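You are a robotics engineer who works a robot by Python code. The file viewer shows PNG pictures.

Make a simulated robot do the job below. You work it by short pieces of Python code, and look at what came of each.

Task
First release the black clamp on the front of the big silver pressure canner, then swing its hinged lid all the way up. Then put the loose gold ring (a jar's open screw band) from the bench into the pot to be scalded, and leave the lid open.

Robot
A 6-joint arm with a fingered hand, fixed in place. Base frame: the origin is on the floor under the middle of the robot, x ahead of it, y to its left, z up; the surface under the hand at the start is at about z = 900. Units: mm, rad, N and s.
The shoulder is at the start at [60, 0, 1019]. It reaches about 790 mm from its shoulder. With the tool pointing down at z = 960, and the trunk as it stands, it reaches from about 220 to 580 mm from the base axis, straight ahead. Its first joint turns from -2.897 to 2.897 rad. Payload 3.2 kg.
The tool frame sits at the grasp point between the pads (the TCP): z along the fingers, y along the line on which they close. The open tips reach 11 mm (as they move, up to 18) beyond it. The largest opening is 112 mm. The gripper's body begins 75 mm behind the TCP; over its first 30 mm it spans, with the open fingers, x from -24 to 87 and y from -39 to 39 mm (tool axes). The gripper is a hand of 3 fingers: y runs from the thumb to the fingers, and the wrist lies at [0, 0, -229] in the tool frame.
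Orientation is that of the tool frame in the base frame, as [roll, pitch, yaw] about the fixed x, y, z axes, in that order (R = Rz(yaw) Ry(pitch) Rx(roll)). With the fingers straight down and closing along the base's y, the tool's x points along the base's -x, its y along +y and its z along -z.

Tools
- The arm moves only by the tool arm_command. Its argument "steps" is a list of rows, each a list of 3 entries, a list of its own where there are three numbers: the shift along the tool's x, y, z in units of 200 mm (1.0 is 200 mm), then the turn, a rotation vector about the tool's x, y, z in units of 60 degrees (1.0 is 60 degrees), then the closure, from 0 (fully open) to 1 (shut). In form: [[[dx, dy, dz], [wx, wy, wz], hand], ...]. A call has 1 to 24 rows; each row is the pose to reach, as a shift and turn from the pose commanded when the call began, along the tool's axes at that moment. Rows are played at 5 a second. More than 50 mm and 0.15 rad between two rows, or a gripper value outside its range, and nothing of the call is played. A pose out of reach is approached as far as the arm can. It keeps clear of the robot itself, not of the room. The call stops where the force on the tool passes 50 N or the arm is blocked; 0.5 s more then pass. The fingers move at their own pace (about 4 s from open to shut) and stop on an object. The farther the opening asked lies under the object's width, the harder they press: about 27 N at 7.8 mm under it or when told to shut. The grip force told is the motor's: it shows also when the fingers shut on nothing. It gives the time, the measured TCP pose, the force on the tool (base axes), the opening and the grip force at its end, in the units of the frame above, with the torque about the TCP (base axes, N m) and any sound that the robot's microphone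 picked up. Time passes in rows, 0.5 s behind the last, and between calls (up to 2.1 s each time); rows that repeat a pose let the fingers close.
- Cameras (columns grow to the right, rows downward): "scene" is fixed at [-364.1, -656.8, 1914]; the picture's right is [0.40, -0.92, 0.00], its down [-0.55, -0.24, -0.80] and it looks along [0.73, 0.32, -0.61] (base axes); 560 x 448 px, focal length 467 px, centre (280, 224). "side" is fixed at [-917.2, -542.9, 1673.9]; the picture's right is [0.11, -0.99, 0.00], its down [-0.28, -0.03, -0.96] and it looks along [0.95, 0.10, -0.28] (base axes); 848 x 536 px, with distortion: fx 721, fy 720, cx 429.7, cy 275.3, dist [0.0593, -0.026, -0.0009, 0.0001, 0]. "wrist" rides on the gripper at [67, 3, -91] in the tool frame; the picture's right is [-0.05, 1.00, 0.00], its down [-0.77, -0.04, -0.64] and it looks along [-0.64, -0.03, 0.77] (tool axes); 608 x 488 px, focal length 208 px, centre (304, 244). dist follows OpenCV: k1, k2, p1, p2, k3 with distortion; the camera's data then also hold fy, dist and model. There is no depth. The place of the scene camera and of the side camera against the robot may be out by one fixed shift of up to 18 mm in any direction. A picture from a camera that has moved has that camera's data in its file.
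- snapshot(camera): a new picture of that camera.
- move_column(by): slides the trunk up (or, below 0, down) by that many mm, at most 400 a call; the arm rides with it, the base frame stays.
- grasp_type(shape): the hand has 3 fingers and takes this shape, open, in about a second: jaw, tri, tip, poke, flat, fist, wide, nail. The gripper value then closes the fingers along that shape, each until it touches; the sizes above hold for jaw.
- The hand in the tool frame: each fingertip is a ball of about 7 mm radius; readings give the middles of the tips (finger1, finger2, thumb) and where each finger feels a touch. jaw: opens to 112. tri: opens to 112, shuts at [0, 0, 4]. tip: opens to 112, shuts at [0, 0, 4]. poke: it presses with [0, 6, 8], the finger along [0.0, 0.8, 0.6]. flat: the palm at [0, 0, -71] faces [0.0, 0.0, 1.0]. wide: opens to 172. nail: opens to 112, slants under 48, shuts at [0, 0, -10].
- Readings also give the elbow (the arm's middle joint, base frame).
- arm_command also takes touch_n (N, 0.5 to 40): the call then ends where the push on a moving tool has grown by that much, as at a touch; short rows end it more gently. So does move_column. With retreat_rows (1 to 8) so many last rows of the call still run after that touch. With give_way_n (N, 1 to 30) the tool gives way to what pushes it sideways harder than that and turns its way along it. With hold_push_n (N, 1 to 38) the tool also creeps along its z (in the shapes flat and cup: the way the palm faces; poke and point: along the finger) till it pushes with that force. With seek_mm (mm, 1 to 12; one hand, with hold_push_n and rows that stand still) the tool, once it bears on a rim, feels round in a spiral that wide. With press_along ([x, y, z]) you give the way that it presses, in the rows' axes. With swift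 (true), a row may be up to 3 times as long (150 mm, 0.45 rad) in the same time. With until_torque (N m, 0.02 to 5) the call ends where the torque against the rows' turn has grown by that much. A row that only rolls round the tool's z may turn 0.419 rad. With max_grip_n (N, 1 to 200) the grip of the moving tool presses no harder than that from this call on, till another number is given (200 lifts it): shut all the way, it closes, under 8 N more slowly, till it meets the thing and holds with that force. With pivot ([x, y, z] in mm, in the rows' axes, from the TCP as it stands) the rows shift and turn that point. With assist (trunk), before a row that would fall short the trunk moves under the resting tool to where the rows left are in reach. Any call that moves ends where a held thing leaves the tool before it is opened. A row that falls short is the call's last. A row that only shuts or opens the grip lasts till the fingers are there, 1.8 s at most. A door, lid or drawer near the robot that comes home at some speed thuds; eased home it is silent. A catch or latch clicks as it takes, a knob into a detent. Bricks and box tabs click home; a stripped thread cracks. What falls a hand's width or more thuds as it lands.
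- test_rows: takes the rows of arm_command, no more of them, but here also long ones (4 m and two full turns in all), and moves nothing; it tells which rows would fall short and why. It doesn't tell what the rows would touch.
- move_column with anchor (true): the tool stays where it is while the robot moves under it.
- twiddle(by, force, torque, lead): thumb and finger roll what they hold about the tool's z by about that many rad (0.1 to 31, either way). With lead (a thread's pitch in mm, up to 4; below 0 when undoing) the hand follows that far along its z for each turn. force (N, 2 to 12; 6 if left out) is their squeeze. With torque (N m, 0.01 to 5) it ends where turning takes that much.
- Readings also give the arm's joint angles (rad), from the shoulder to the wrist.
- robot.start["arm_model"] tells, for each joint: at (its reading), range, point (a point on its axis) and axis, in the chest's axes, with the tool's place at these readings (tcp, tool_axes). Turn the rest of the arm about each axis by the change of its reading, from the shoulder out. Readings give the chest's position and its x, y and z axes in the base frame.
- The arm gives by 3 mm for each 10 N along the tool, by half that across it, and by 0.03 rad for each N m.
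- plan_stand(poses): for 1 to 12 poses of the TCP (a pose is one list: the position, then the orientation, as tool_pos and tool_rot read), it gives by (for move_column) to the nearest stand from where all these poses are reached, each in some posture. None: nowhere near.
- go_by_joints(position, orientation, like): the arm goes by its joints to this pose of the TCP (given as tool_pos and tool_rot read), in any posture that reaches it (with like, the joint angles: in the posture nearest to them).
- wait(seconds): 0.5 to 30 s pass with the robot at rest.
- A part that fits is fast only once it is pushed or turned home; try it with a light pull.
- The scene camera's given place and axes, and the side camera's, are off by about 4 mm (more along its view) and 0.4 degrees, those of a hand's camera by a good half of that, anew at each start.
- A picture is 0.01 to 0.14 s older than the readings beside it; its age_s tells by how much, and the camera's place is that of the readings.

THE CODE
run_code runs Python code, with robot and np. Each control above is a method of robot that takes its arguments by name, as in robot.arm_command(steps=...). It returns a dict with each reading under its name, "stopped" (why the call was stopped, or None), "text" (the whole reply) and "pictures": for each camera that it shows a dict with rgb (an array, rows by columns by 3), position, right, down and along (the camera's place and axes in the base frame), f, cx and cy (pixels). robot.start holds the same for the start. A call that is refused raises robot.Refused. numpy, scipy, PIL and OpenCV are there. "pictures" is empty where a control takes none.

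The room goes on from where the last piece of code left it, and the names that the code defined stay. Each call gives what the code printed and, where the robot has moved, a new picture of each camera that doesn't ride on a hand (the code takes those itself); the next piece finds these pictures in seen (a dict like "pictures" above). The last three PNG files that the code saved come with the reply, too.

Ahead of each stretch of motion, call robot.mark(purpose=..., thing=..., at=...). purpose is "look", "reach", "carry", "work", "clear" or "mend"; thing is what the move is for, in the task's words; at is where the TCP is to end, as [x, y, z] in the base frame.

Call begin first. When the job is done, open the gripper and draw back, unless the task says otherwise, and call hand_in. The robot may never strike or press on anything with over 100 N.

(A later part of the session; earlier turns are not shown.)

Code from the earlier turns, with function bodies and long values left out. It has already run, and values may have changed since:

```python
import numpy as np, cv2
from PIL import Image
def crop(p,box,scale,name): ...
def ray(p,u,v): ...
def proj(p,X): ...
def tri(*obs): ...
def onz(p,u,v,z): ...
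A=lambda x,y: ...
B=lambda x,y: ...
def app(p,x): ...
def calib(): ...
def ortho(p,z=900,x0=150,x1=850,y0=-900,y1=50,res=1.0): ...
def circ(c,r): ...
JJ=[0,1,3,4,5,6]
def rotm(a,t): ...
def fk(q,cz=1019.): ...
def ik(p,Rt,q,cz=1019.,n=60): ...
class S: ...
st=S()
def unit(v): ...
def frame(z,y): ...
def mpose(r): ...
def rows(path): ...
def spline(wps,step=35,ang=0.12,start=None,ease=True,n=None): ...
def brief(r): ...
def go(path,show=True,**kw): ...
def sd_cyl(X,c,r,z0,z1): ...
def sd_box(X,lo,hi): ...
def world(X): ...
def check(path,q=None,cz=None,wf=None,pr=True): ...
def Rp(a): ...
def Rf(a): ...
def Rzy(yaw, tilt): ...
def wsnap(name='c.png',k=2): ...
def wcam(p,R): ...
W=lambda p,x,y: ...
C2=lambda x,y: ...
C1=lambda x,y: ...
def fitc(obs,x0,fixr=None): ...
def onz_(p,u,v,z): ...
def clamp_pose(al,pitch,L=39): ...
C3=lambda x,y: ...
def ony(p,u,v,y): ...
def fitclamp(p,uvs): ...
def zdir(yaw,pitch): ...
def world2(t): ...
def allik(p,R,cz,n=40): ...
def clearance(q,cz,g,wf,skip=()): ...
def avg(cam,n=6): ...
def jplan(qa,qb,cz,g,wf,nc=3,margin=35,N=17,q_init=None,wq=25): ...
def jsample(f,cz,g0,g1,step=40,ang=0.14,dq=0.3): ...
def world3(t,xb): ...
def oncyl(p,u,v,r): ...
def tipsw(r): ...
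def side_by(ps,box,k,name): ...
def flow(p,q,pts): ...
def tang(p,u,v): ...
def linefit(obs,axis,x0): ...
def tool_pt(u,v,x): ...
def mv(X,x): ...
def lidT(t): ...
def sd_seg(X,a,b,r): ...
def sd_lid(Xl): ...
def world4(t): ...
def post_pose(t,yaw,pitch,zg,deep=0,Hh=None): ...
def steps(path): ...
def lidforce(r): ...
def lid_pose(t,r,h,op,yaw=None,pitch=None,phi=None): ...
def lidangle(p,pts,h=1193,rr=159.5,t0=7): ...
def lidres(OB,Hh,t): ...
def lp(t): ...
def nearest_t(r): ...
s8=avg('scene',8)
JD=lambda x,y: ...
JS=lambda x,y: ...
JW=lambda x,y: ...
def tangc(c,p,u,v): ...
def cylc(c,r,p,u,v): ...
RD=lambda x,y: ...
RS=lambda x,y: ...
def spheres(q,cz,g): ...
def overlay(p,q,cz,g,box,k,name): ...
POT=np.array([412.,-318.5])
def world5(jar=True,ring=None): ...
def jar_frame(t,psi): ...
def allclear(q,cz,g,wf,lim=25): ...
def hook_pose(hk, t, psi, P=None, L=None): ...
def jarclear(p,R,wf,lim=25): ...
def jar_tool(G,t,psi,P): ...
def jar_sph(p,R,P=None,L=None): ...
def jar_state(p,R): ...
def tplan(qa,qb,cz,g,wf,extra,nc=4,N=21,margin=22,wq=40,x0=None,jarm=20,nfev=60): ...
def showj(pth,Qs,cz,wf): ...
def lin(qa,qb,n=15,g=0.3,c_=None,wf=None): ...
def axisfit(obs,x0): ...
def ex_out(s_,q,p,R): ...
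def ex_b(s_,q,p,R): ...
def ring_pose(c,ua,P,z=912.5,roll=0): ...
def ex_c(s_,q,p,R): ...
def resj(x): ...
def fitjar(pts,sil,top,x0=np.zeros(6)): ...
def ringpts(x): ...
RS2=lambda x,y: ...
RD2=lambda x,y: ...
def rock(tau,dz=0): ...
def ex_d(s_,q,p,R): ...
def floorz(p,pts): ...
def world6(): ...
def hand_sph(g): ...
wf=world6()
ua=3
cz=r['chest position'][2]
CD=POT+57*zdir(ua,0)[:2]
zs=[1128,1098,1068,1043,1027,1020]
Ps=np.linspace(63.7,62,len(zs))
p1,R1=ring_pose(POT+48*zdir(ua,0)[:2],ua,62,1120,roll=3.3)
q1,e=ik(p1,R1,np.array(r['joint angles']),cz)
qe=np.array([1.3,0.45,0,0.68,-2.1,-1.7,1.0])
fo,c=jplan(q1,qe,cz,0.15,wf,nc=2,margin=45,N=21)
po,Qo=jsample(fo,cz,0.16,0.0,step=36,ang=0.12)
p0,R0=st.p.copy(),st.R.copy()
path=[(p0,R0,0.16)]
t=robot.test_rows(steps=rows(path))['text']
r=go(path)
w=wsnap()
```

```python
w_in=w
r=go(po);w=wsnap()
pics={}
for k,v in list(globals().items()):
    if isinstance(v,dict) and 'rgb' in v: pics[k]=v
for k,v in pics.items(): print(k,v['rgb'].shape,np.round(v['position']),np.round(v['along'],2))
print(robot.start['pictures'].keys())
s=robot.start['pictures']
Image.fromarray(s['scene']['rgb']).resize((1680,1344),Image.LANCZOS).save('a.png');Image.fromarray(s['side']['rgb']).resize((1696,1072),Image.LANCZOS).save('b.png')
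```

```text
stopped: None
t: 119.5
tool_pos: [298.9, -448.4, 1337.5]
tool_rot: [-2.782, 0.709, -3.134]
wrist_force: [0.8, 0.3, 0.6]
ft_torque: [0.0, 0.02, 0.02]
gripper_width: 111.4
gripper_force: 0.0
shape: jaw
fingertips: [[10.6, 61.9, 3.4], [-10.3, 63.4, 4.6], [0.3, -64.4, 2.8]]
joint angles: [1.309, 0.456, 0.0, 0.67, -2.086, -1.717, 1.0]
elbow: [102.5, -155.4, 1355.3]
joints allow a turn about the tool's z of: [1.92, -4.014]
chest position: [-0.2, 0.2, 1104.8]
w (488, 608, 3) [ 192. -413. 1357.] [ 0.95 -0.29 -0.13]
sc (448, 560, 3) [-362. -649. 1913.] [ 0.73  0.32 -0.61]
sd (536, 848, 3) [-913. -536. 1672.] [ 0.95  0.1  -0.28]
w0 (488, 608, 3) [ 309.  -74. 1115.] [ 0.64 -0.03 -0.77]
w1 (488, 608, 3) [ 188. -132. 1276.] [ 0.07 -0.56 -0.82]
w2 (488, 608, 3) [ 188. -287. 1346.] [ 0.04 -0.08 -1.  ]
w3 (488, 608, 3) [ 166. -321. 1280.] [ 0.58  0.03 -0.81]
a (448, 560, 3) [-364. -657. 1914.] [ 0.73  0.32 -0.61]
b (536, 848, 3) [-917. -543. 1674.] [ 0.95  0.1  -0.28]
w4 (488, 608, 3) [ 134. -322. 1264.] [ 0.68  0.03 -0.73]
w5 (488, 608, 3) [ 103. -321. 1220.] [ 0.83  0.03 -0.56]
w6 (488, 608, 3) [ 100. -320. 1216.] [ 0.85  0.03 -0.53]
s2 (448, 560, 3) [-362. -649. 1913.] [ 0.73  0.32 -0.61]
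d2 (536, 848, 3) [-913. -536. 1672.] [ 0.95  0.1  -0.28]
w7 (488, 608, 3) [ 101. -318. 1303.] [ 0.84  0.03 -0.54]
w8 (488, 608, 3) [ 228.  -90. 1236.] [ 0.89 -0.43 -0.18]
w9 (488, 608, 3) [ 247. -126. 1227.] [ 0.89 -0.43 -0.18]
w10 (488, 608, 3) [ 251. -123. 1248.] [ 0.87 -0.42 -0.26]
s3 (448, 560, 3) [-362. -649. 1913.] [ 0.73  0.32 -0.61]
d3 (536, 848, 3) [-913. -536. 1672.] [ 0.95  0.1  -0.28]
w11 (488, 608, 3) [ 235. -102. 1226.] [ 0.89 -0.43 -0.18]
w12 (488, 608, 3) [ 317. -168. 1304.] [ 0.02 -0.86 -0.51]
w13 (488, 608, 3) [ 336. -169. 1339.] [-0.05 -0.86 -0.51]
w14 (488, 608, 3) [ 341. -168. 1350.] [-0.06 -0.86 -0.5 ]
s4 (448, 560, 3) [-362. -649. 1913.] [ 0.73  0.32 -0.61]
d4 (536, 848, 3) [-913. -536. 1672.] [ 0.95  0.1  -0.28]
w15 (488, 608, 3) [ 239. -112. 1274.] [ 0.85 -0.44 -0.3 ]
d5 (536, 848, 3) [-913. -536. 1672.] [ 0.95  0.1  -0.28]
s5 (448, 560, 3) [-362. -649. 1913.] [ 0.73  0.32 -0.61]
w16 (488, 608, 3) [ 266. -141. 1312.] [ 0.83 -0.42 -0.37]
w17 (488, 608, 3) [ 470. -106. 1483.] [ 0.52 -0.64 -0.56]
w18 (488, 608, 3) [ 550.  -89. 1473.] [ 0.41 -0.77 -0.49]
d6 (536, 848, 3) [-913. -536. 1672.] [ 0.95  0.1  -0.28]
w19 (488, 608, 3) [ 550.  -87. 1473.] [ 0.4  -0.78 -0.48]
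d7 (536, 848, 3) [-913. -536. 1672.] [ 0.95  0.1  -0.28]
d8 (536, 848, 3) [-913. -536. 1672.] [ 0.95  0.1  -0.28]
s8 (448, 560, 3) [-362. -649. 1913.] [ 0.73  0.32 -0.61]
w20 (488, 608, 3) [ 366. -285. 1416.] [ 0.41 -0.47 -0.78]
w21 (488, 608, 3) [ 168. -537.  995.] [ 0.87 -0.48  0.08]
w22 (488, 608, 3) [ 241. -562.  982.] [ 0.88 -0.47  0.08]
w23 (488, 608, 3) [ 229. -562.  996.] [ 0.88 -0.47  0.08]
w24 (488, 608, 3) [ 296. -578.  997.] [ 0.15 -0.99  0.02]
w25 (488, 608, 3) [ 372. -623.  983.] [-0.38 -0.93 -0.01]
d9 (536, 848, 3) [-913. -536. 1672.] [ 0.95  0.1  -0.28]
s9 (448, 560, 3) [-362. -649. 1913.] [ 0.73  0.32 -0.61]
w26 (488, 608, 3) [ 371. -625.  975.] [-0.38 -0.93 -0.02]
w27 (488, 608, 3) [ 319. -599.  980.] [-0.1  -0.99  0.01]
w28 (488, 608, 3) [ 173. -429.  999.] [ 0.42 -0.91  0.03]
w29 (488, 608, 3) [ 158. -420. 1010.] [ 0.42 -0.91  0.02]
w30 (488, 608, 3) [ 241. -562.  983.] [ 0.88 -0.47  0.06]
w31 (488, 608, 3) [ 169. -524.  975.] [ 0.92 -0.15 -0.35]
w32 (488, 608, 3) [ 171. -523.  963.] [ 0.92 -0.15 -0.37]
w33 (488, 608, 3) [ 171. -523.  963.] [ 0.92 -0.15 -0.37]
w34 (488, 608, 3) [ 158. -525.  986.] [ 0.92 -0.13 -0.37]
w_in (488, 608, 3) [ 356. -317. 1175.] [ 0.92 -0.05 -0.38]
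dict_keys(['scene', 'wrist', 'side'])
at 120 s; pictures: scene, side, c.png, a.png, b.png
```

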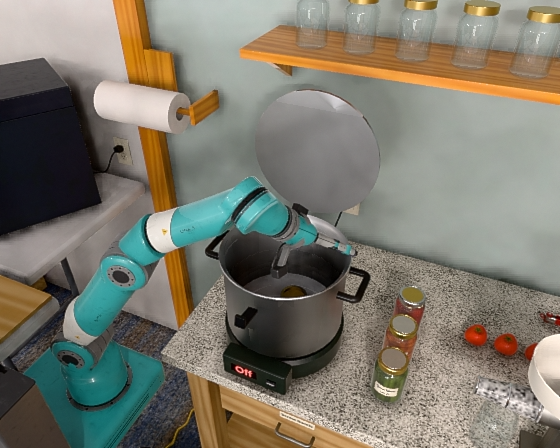

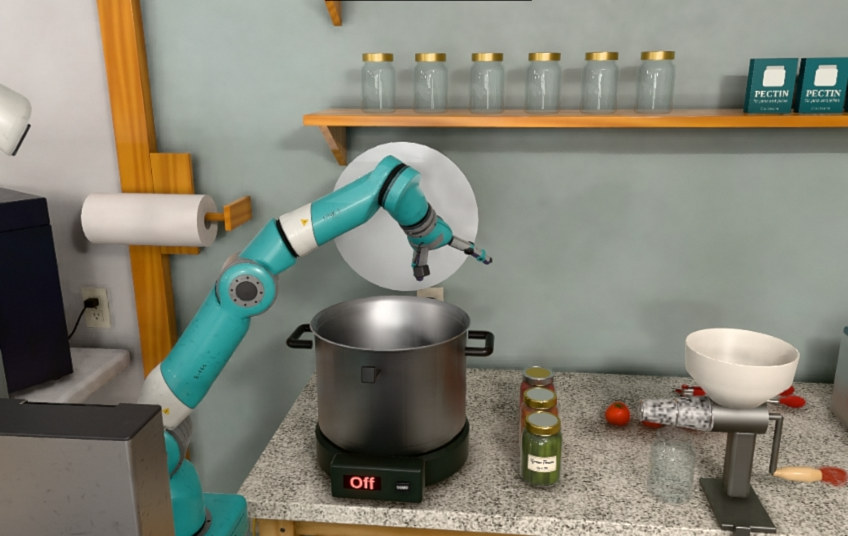

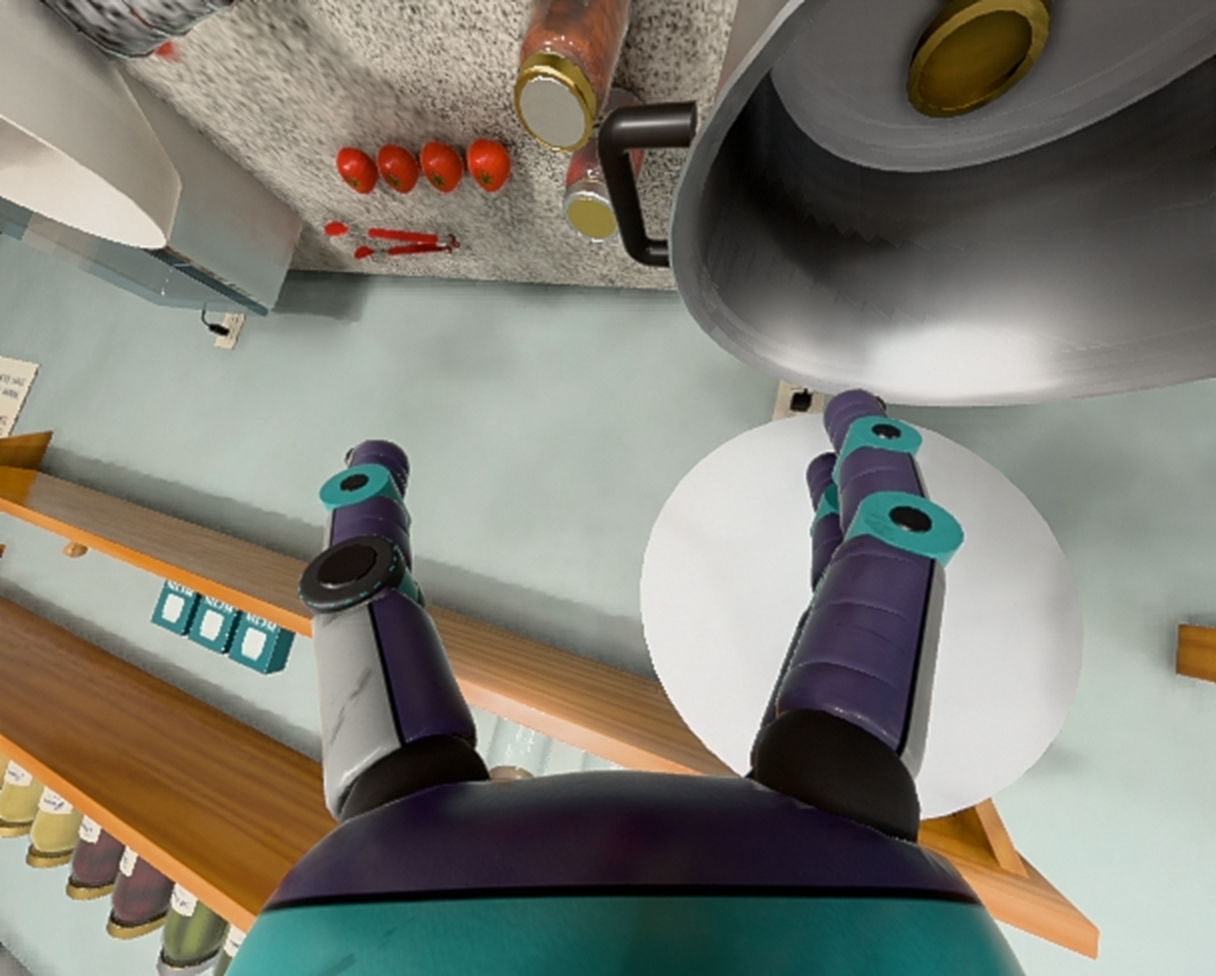

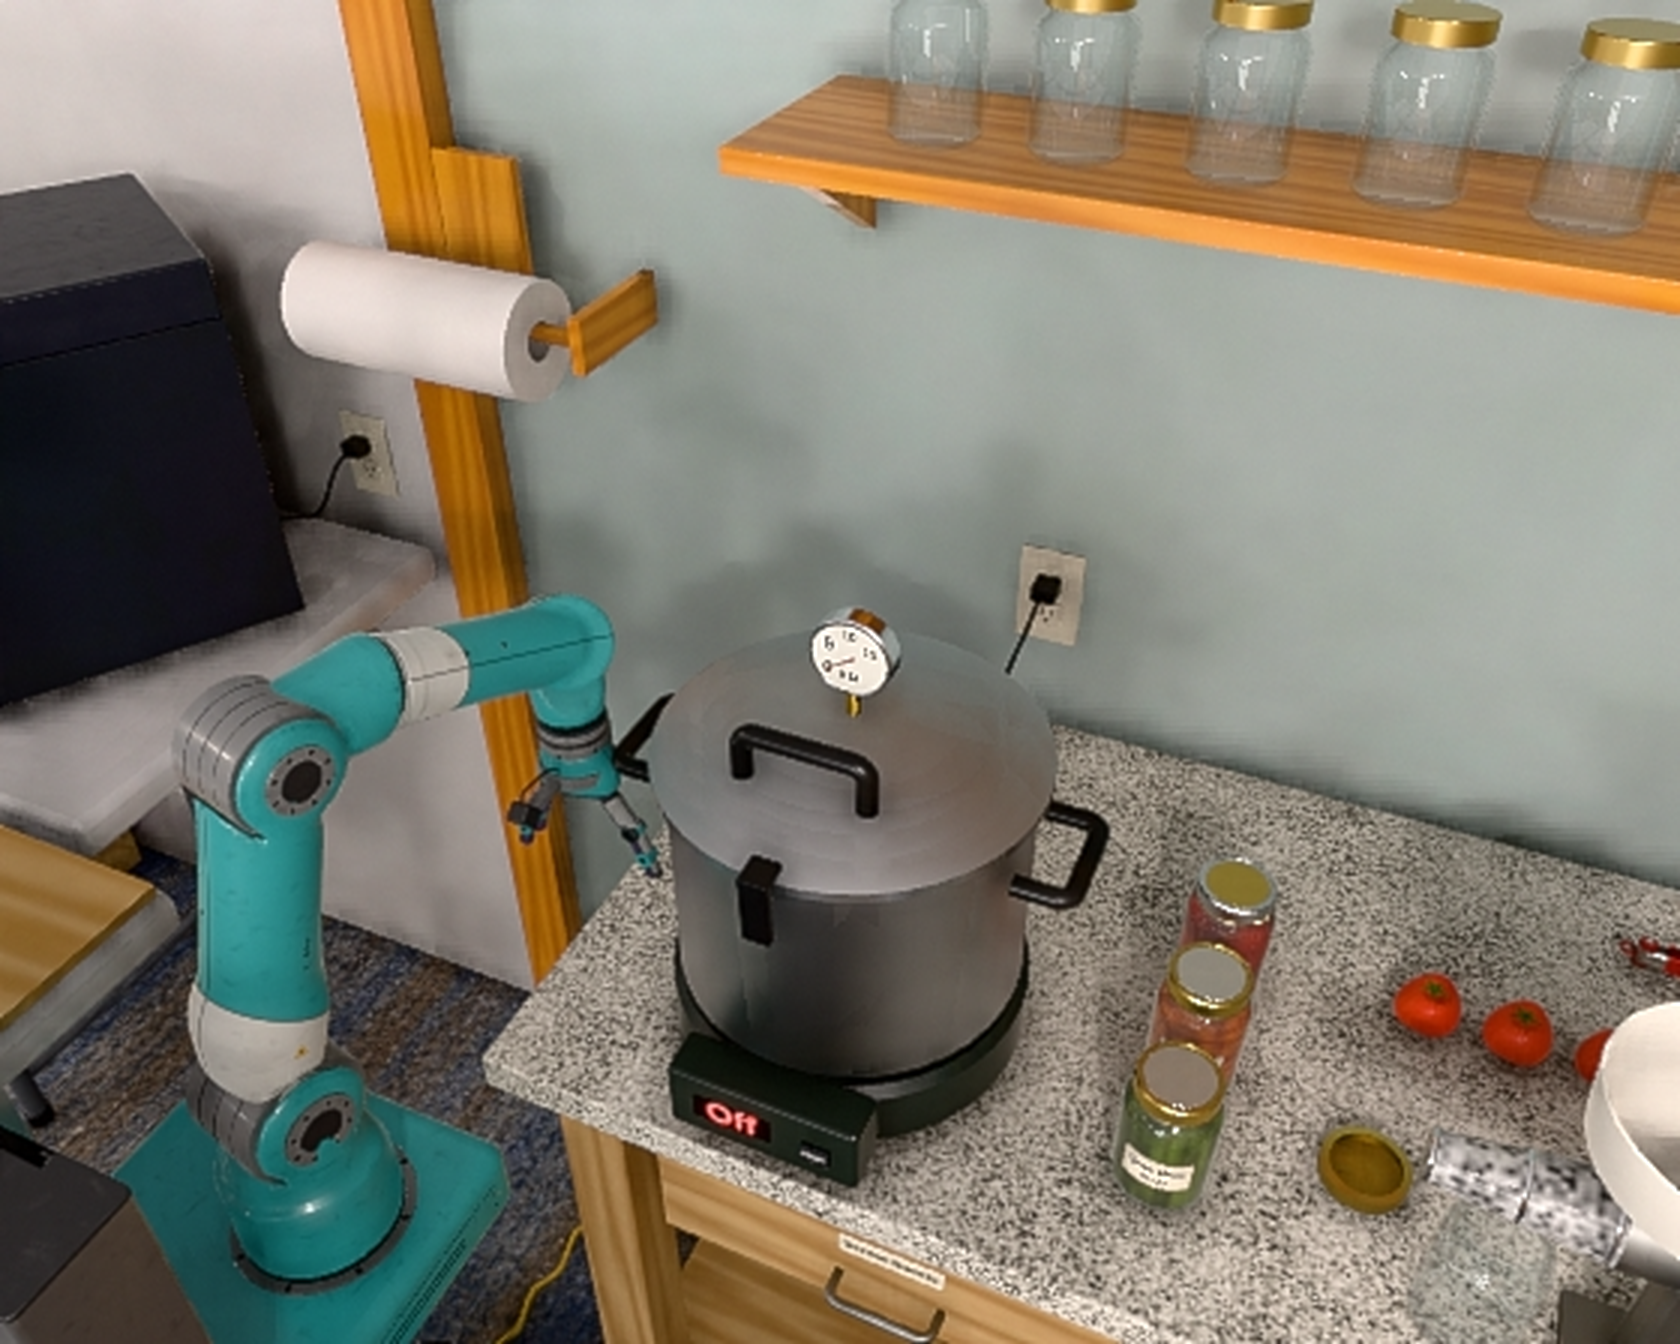

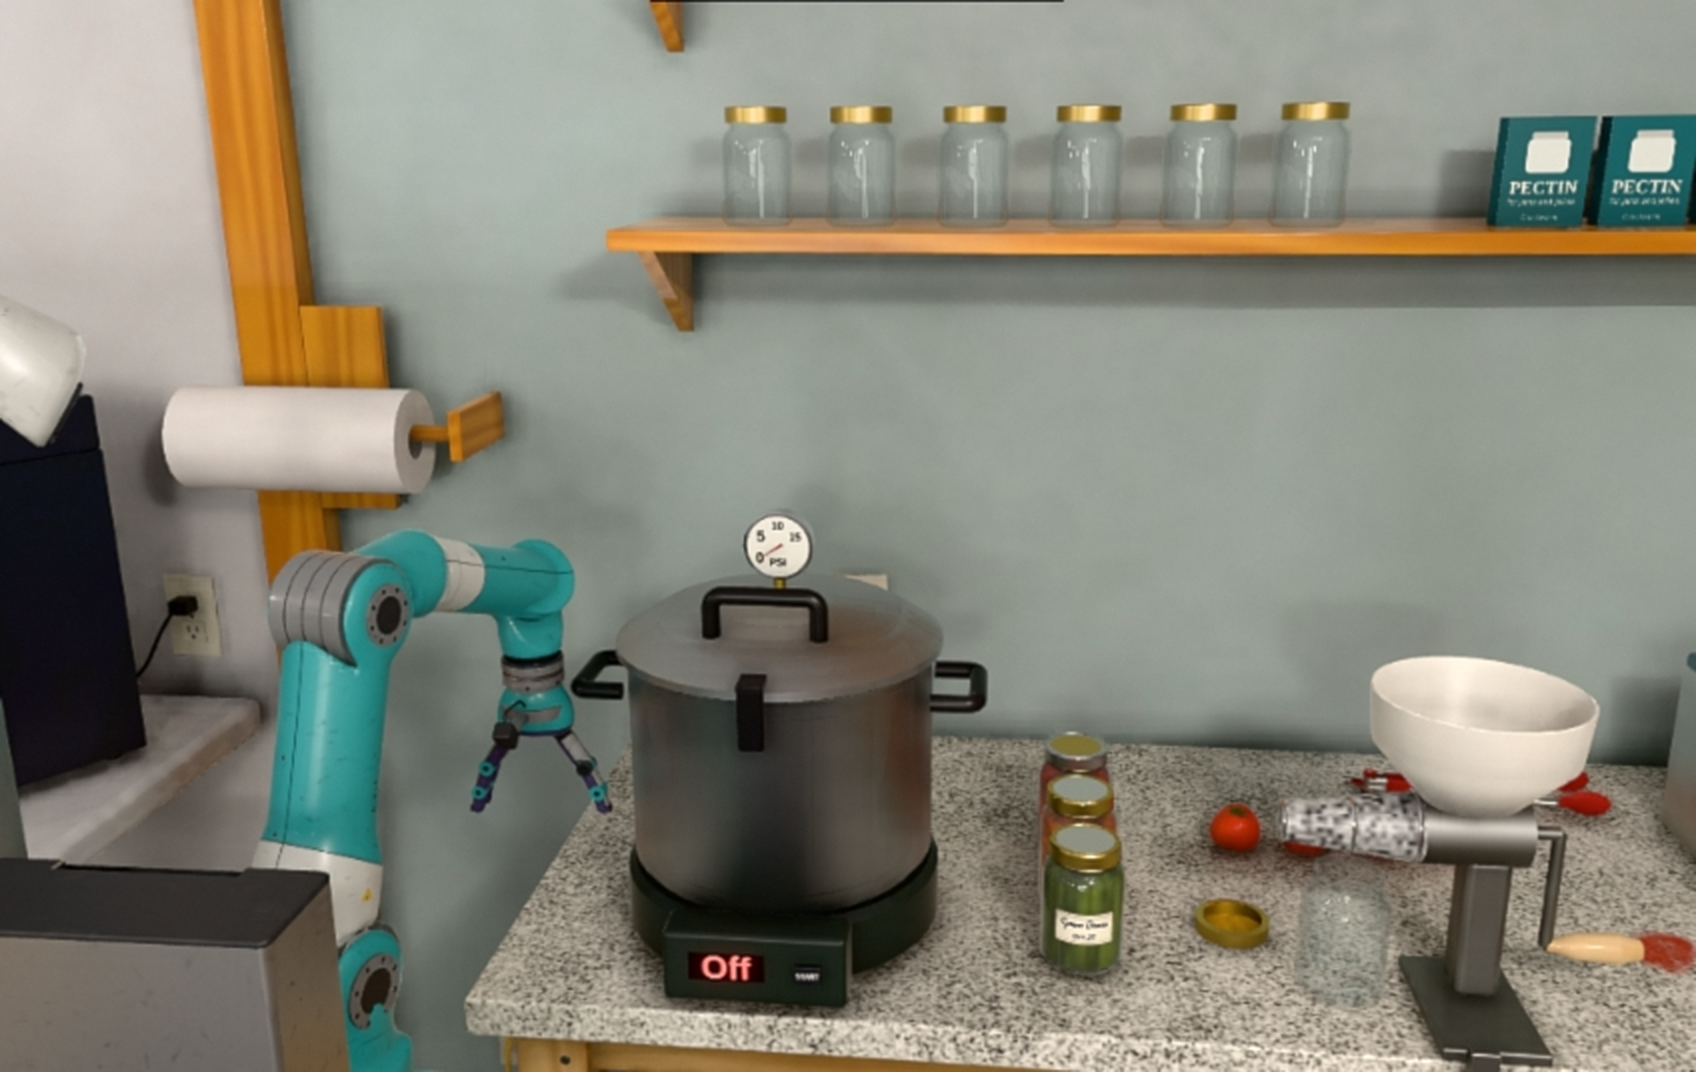

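```python
ims=[pics[k]['rgb'] for k in ('w0','w18','w20','w12')]
M=np.vstack([np.hstack(ims[:2]),np.hstack(ims[2:])])
Image.fromarray(M).resize((int(M.shape[1]*1.5),int(M.shape[0]*1.5)),Image.LANCZOS).save('a.png')
n=robot.snapshot(camera='scene')['pictures']['scene'];n2=robot.snapshot(camera='side')['pictures']['side']
A=np.hstack([np.asarray(s8['rgb']).astype(np.uint8)[70:420,190:450],n['rgb'][70:420,190:450],s['scene']['rgb'][70:420,190:450]])
Image.fromarray(A).resize((A.shape[1]*2,A.shape[0]*2),Image.LANCZOS).save('b.png')
```

```text
at 120 s; pictures: a.png, b.png
```

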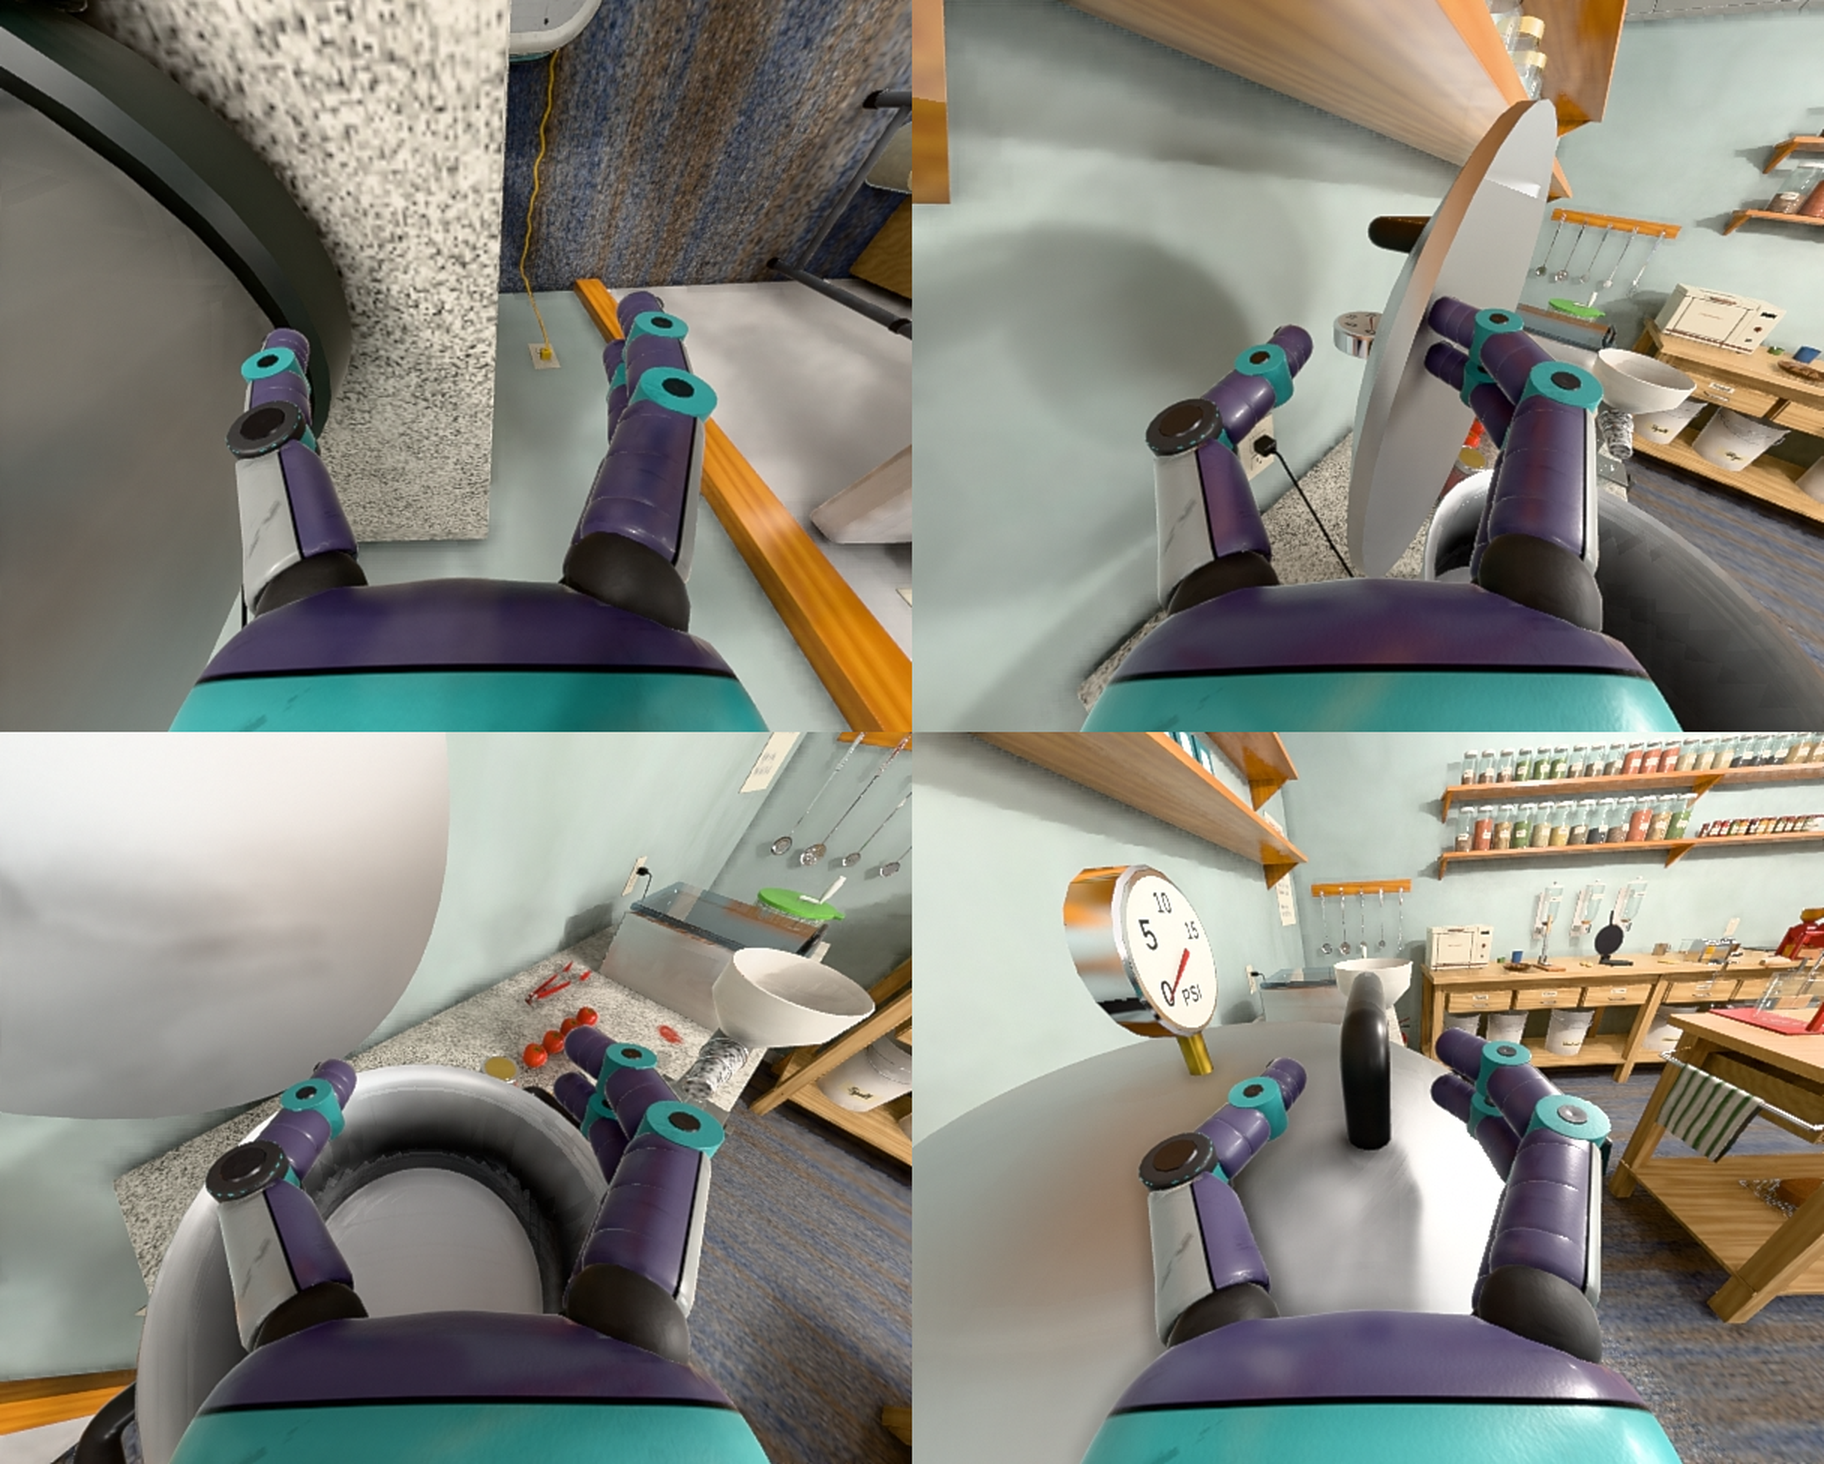

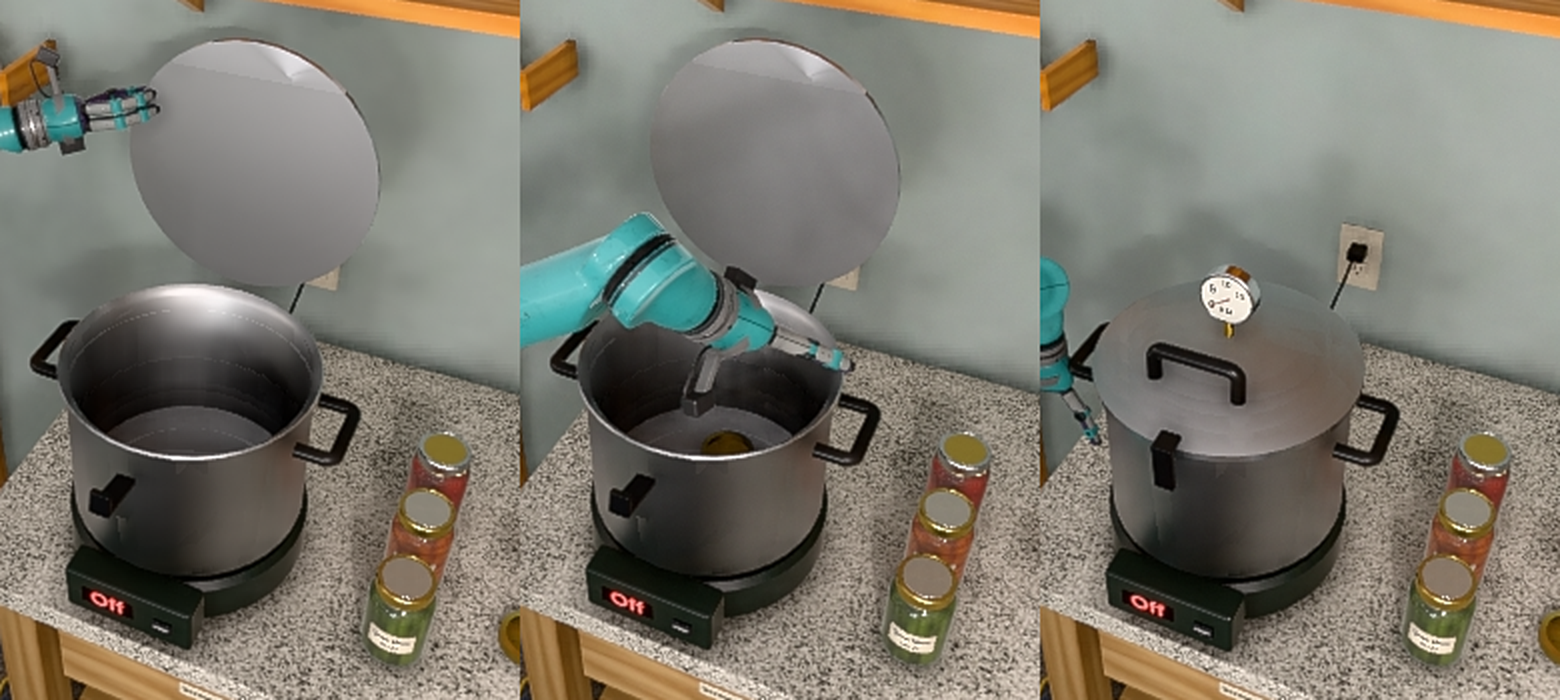

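Request:
hand_in()

```text
Handed in.
```

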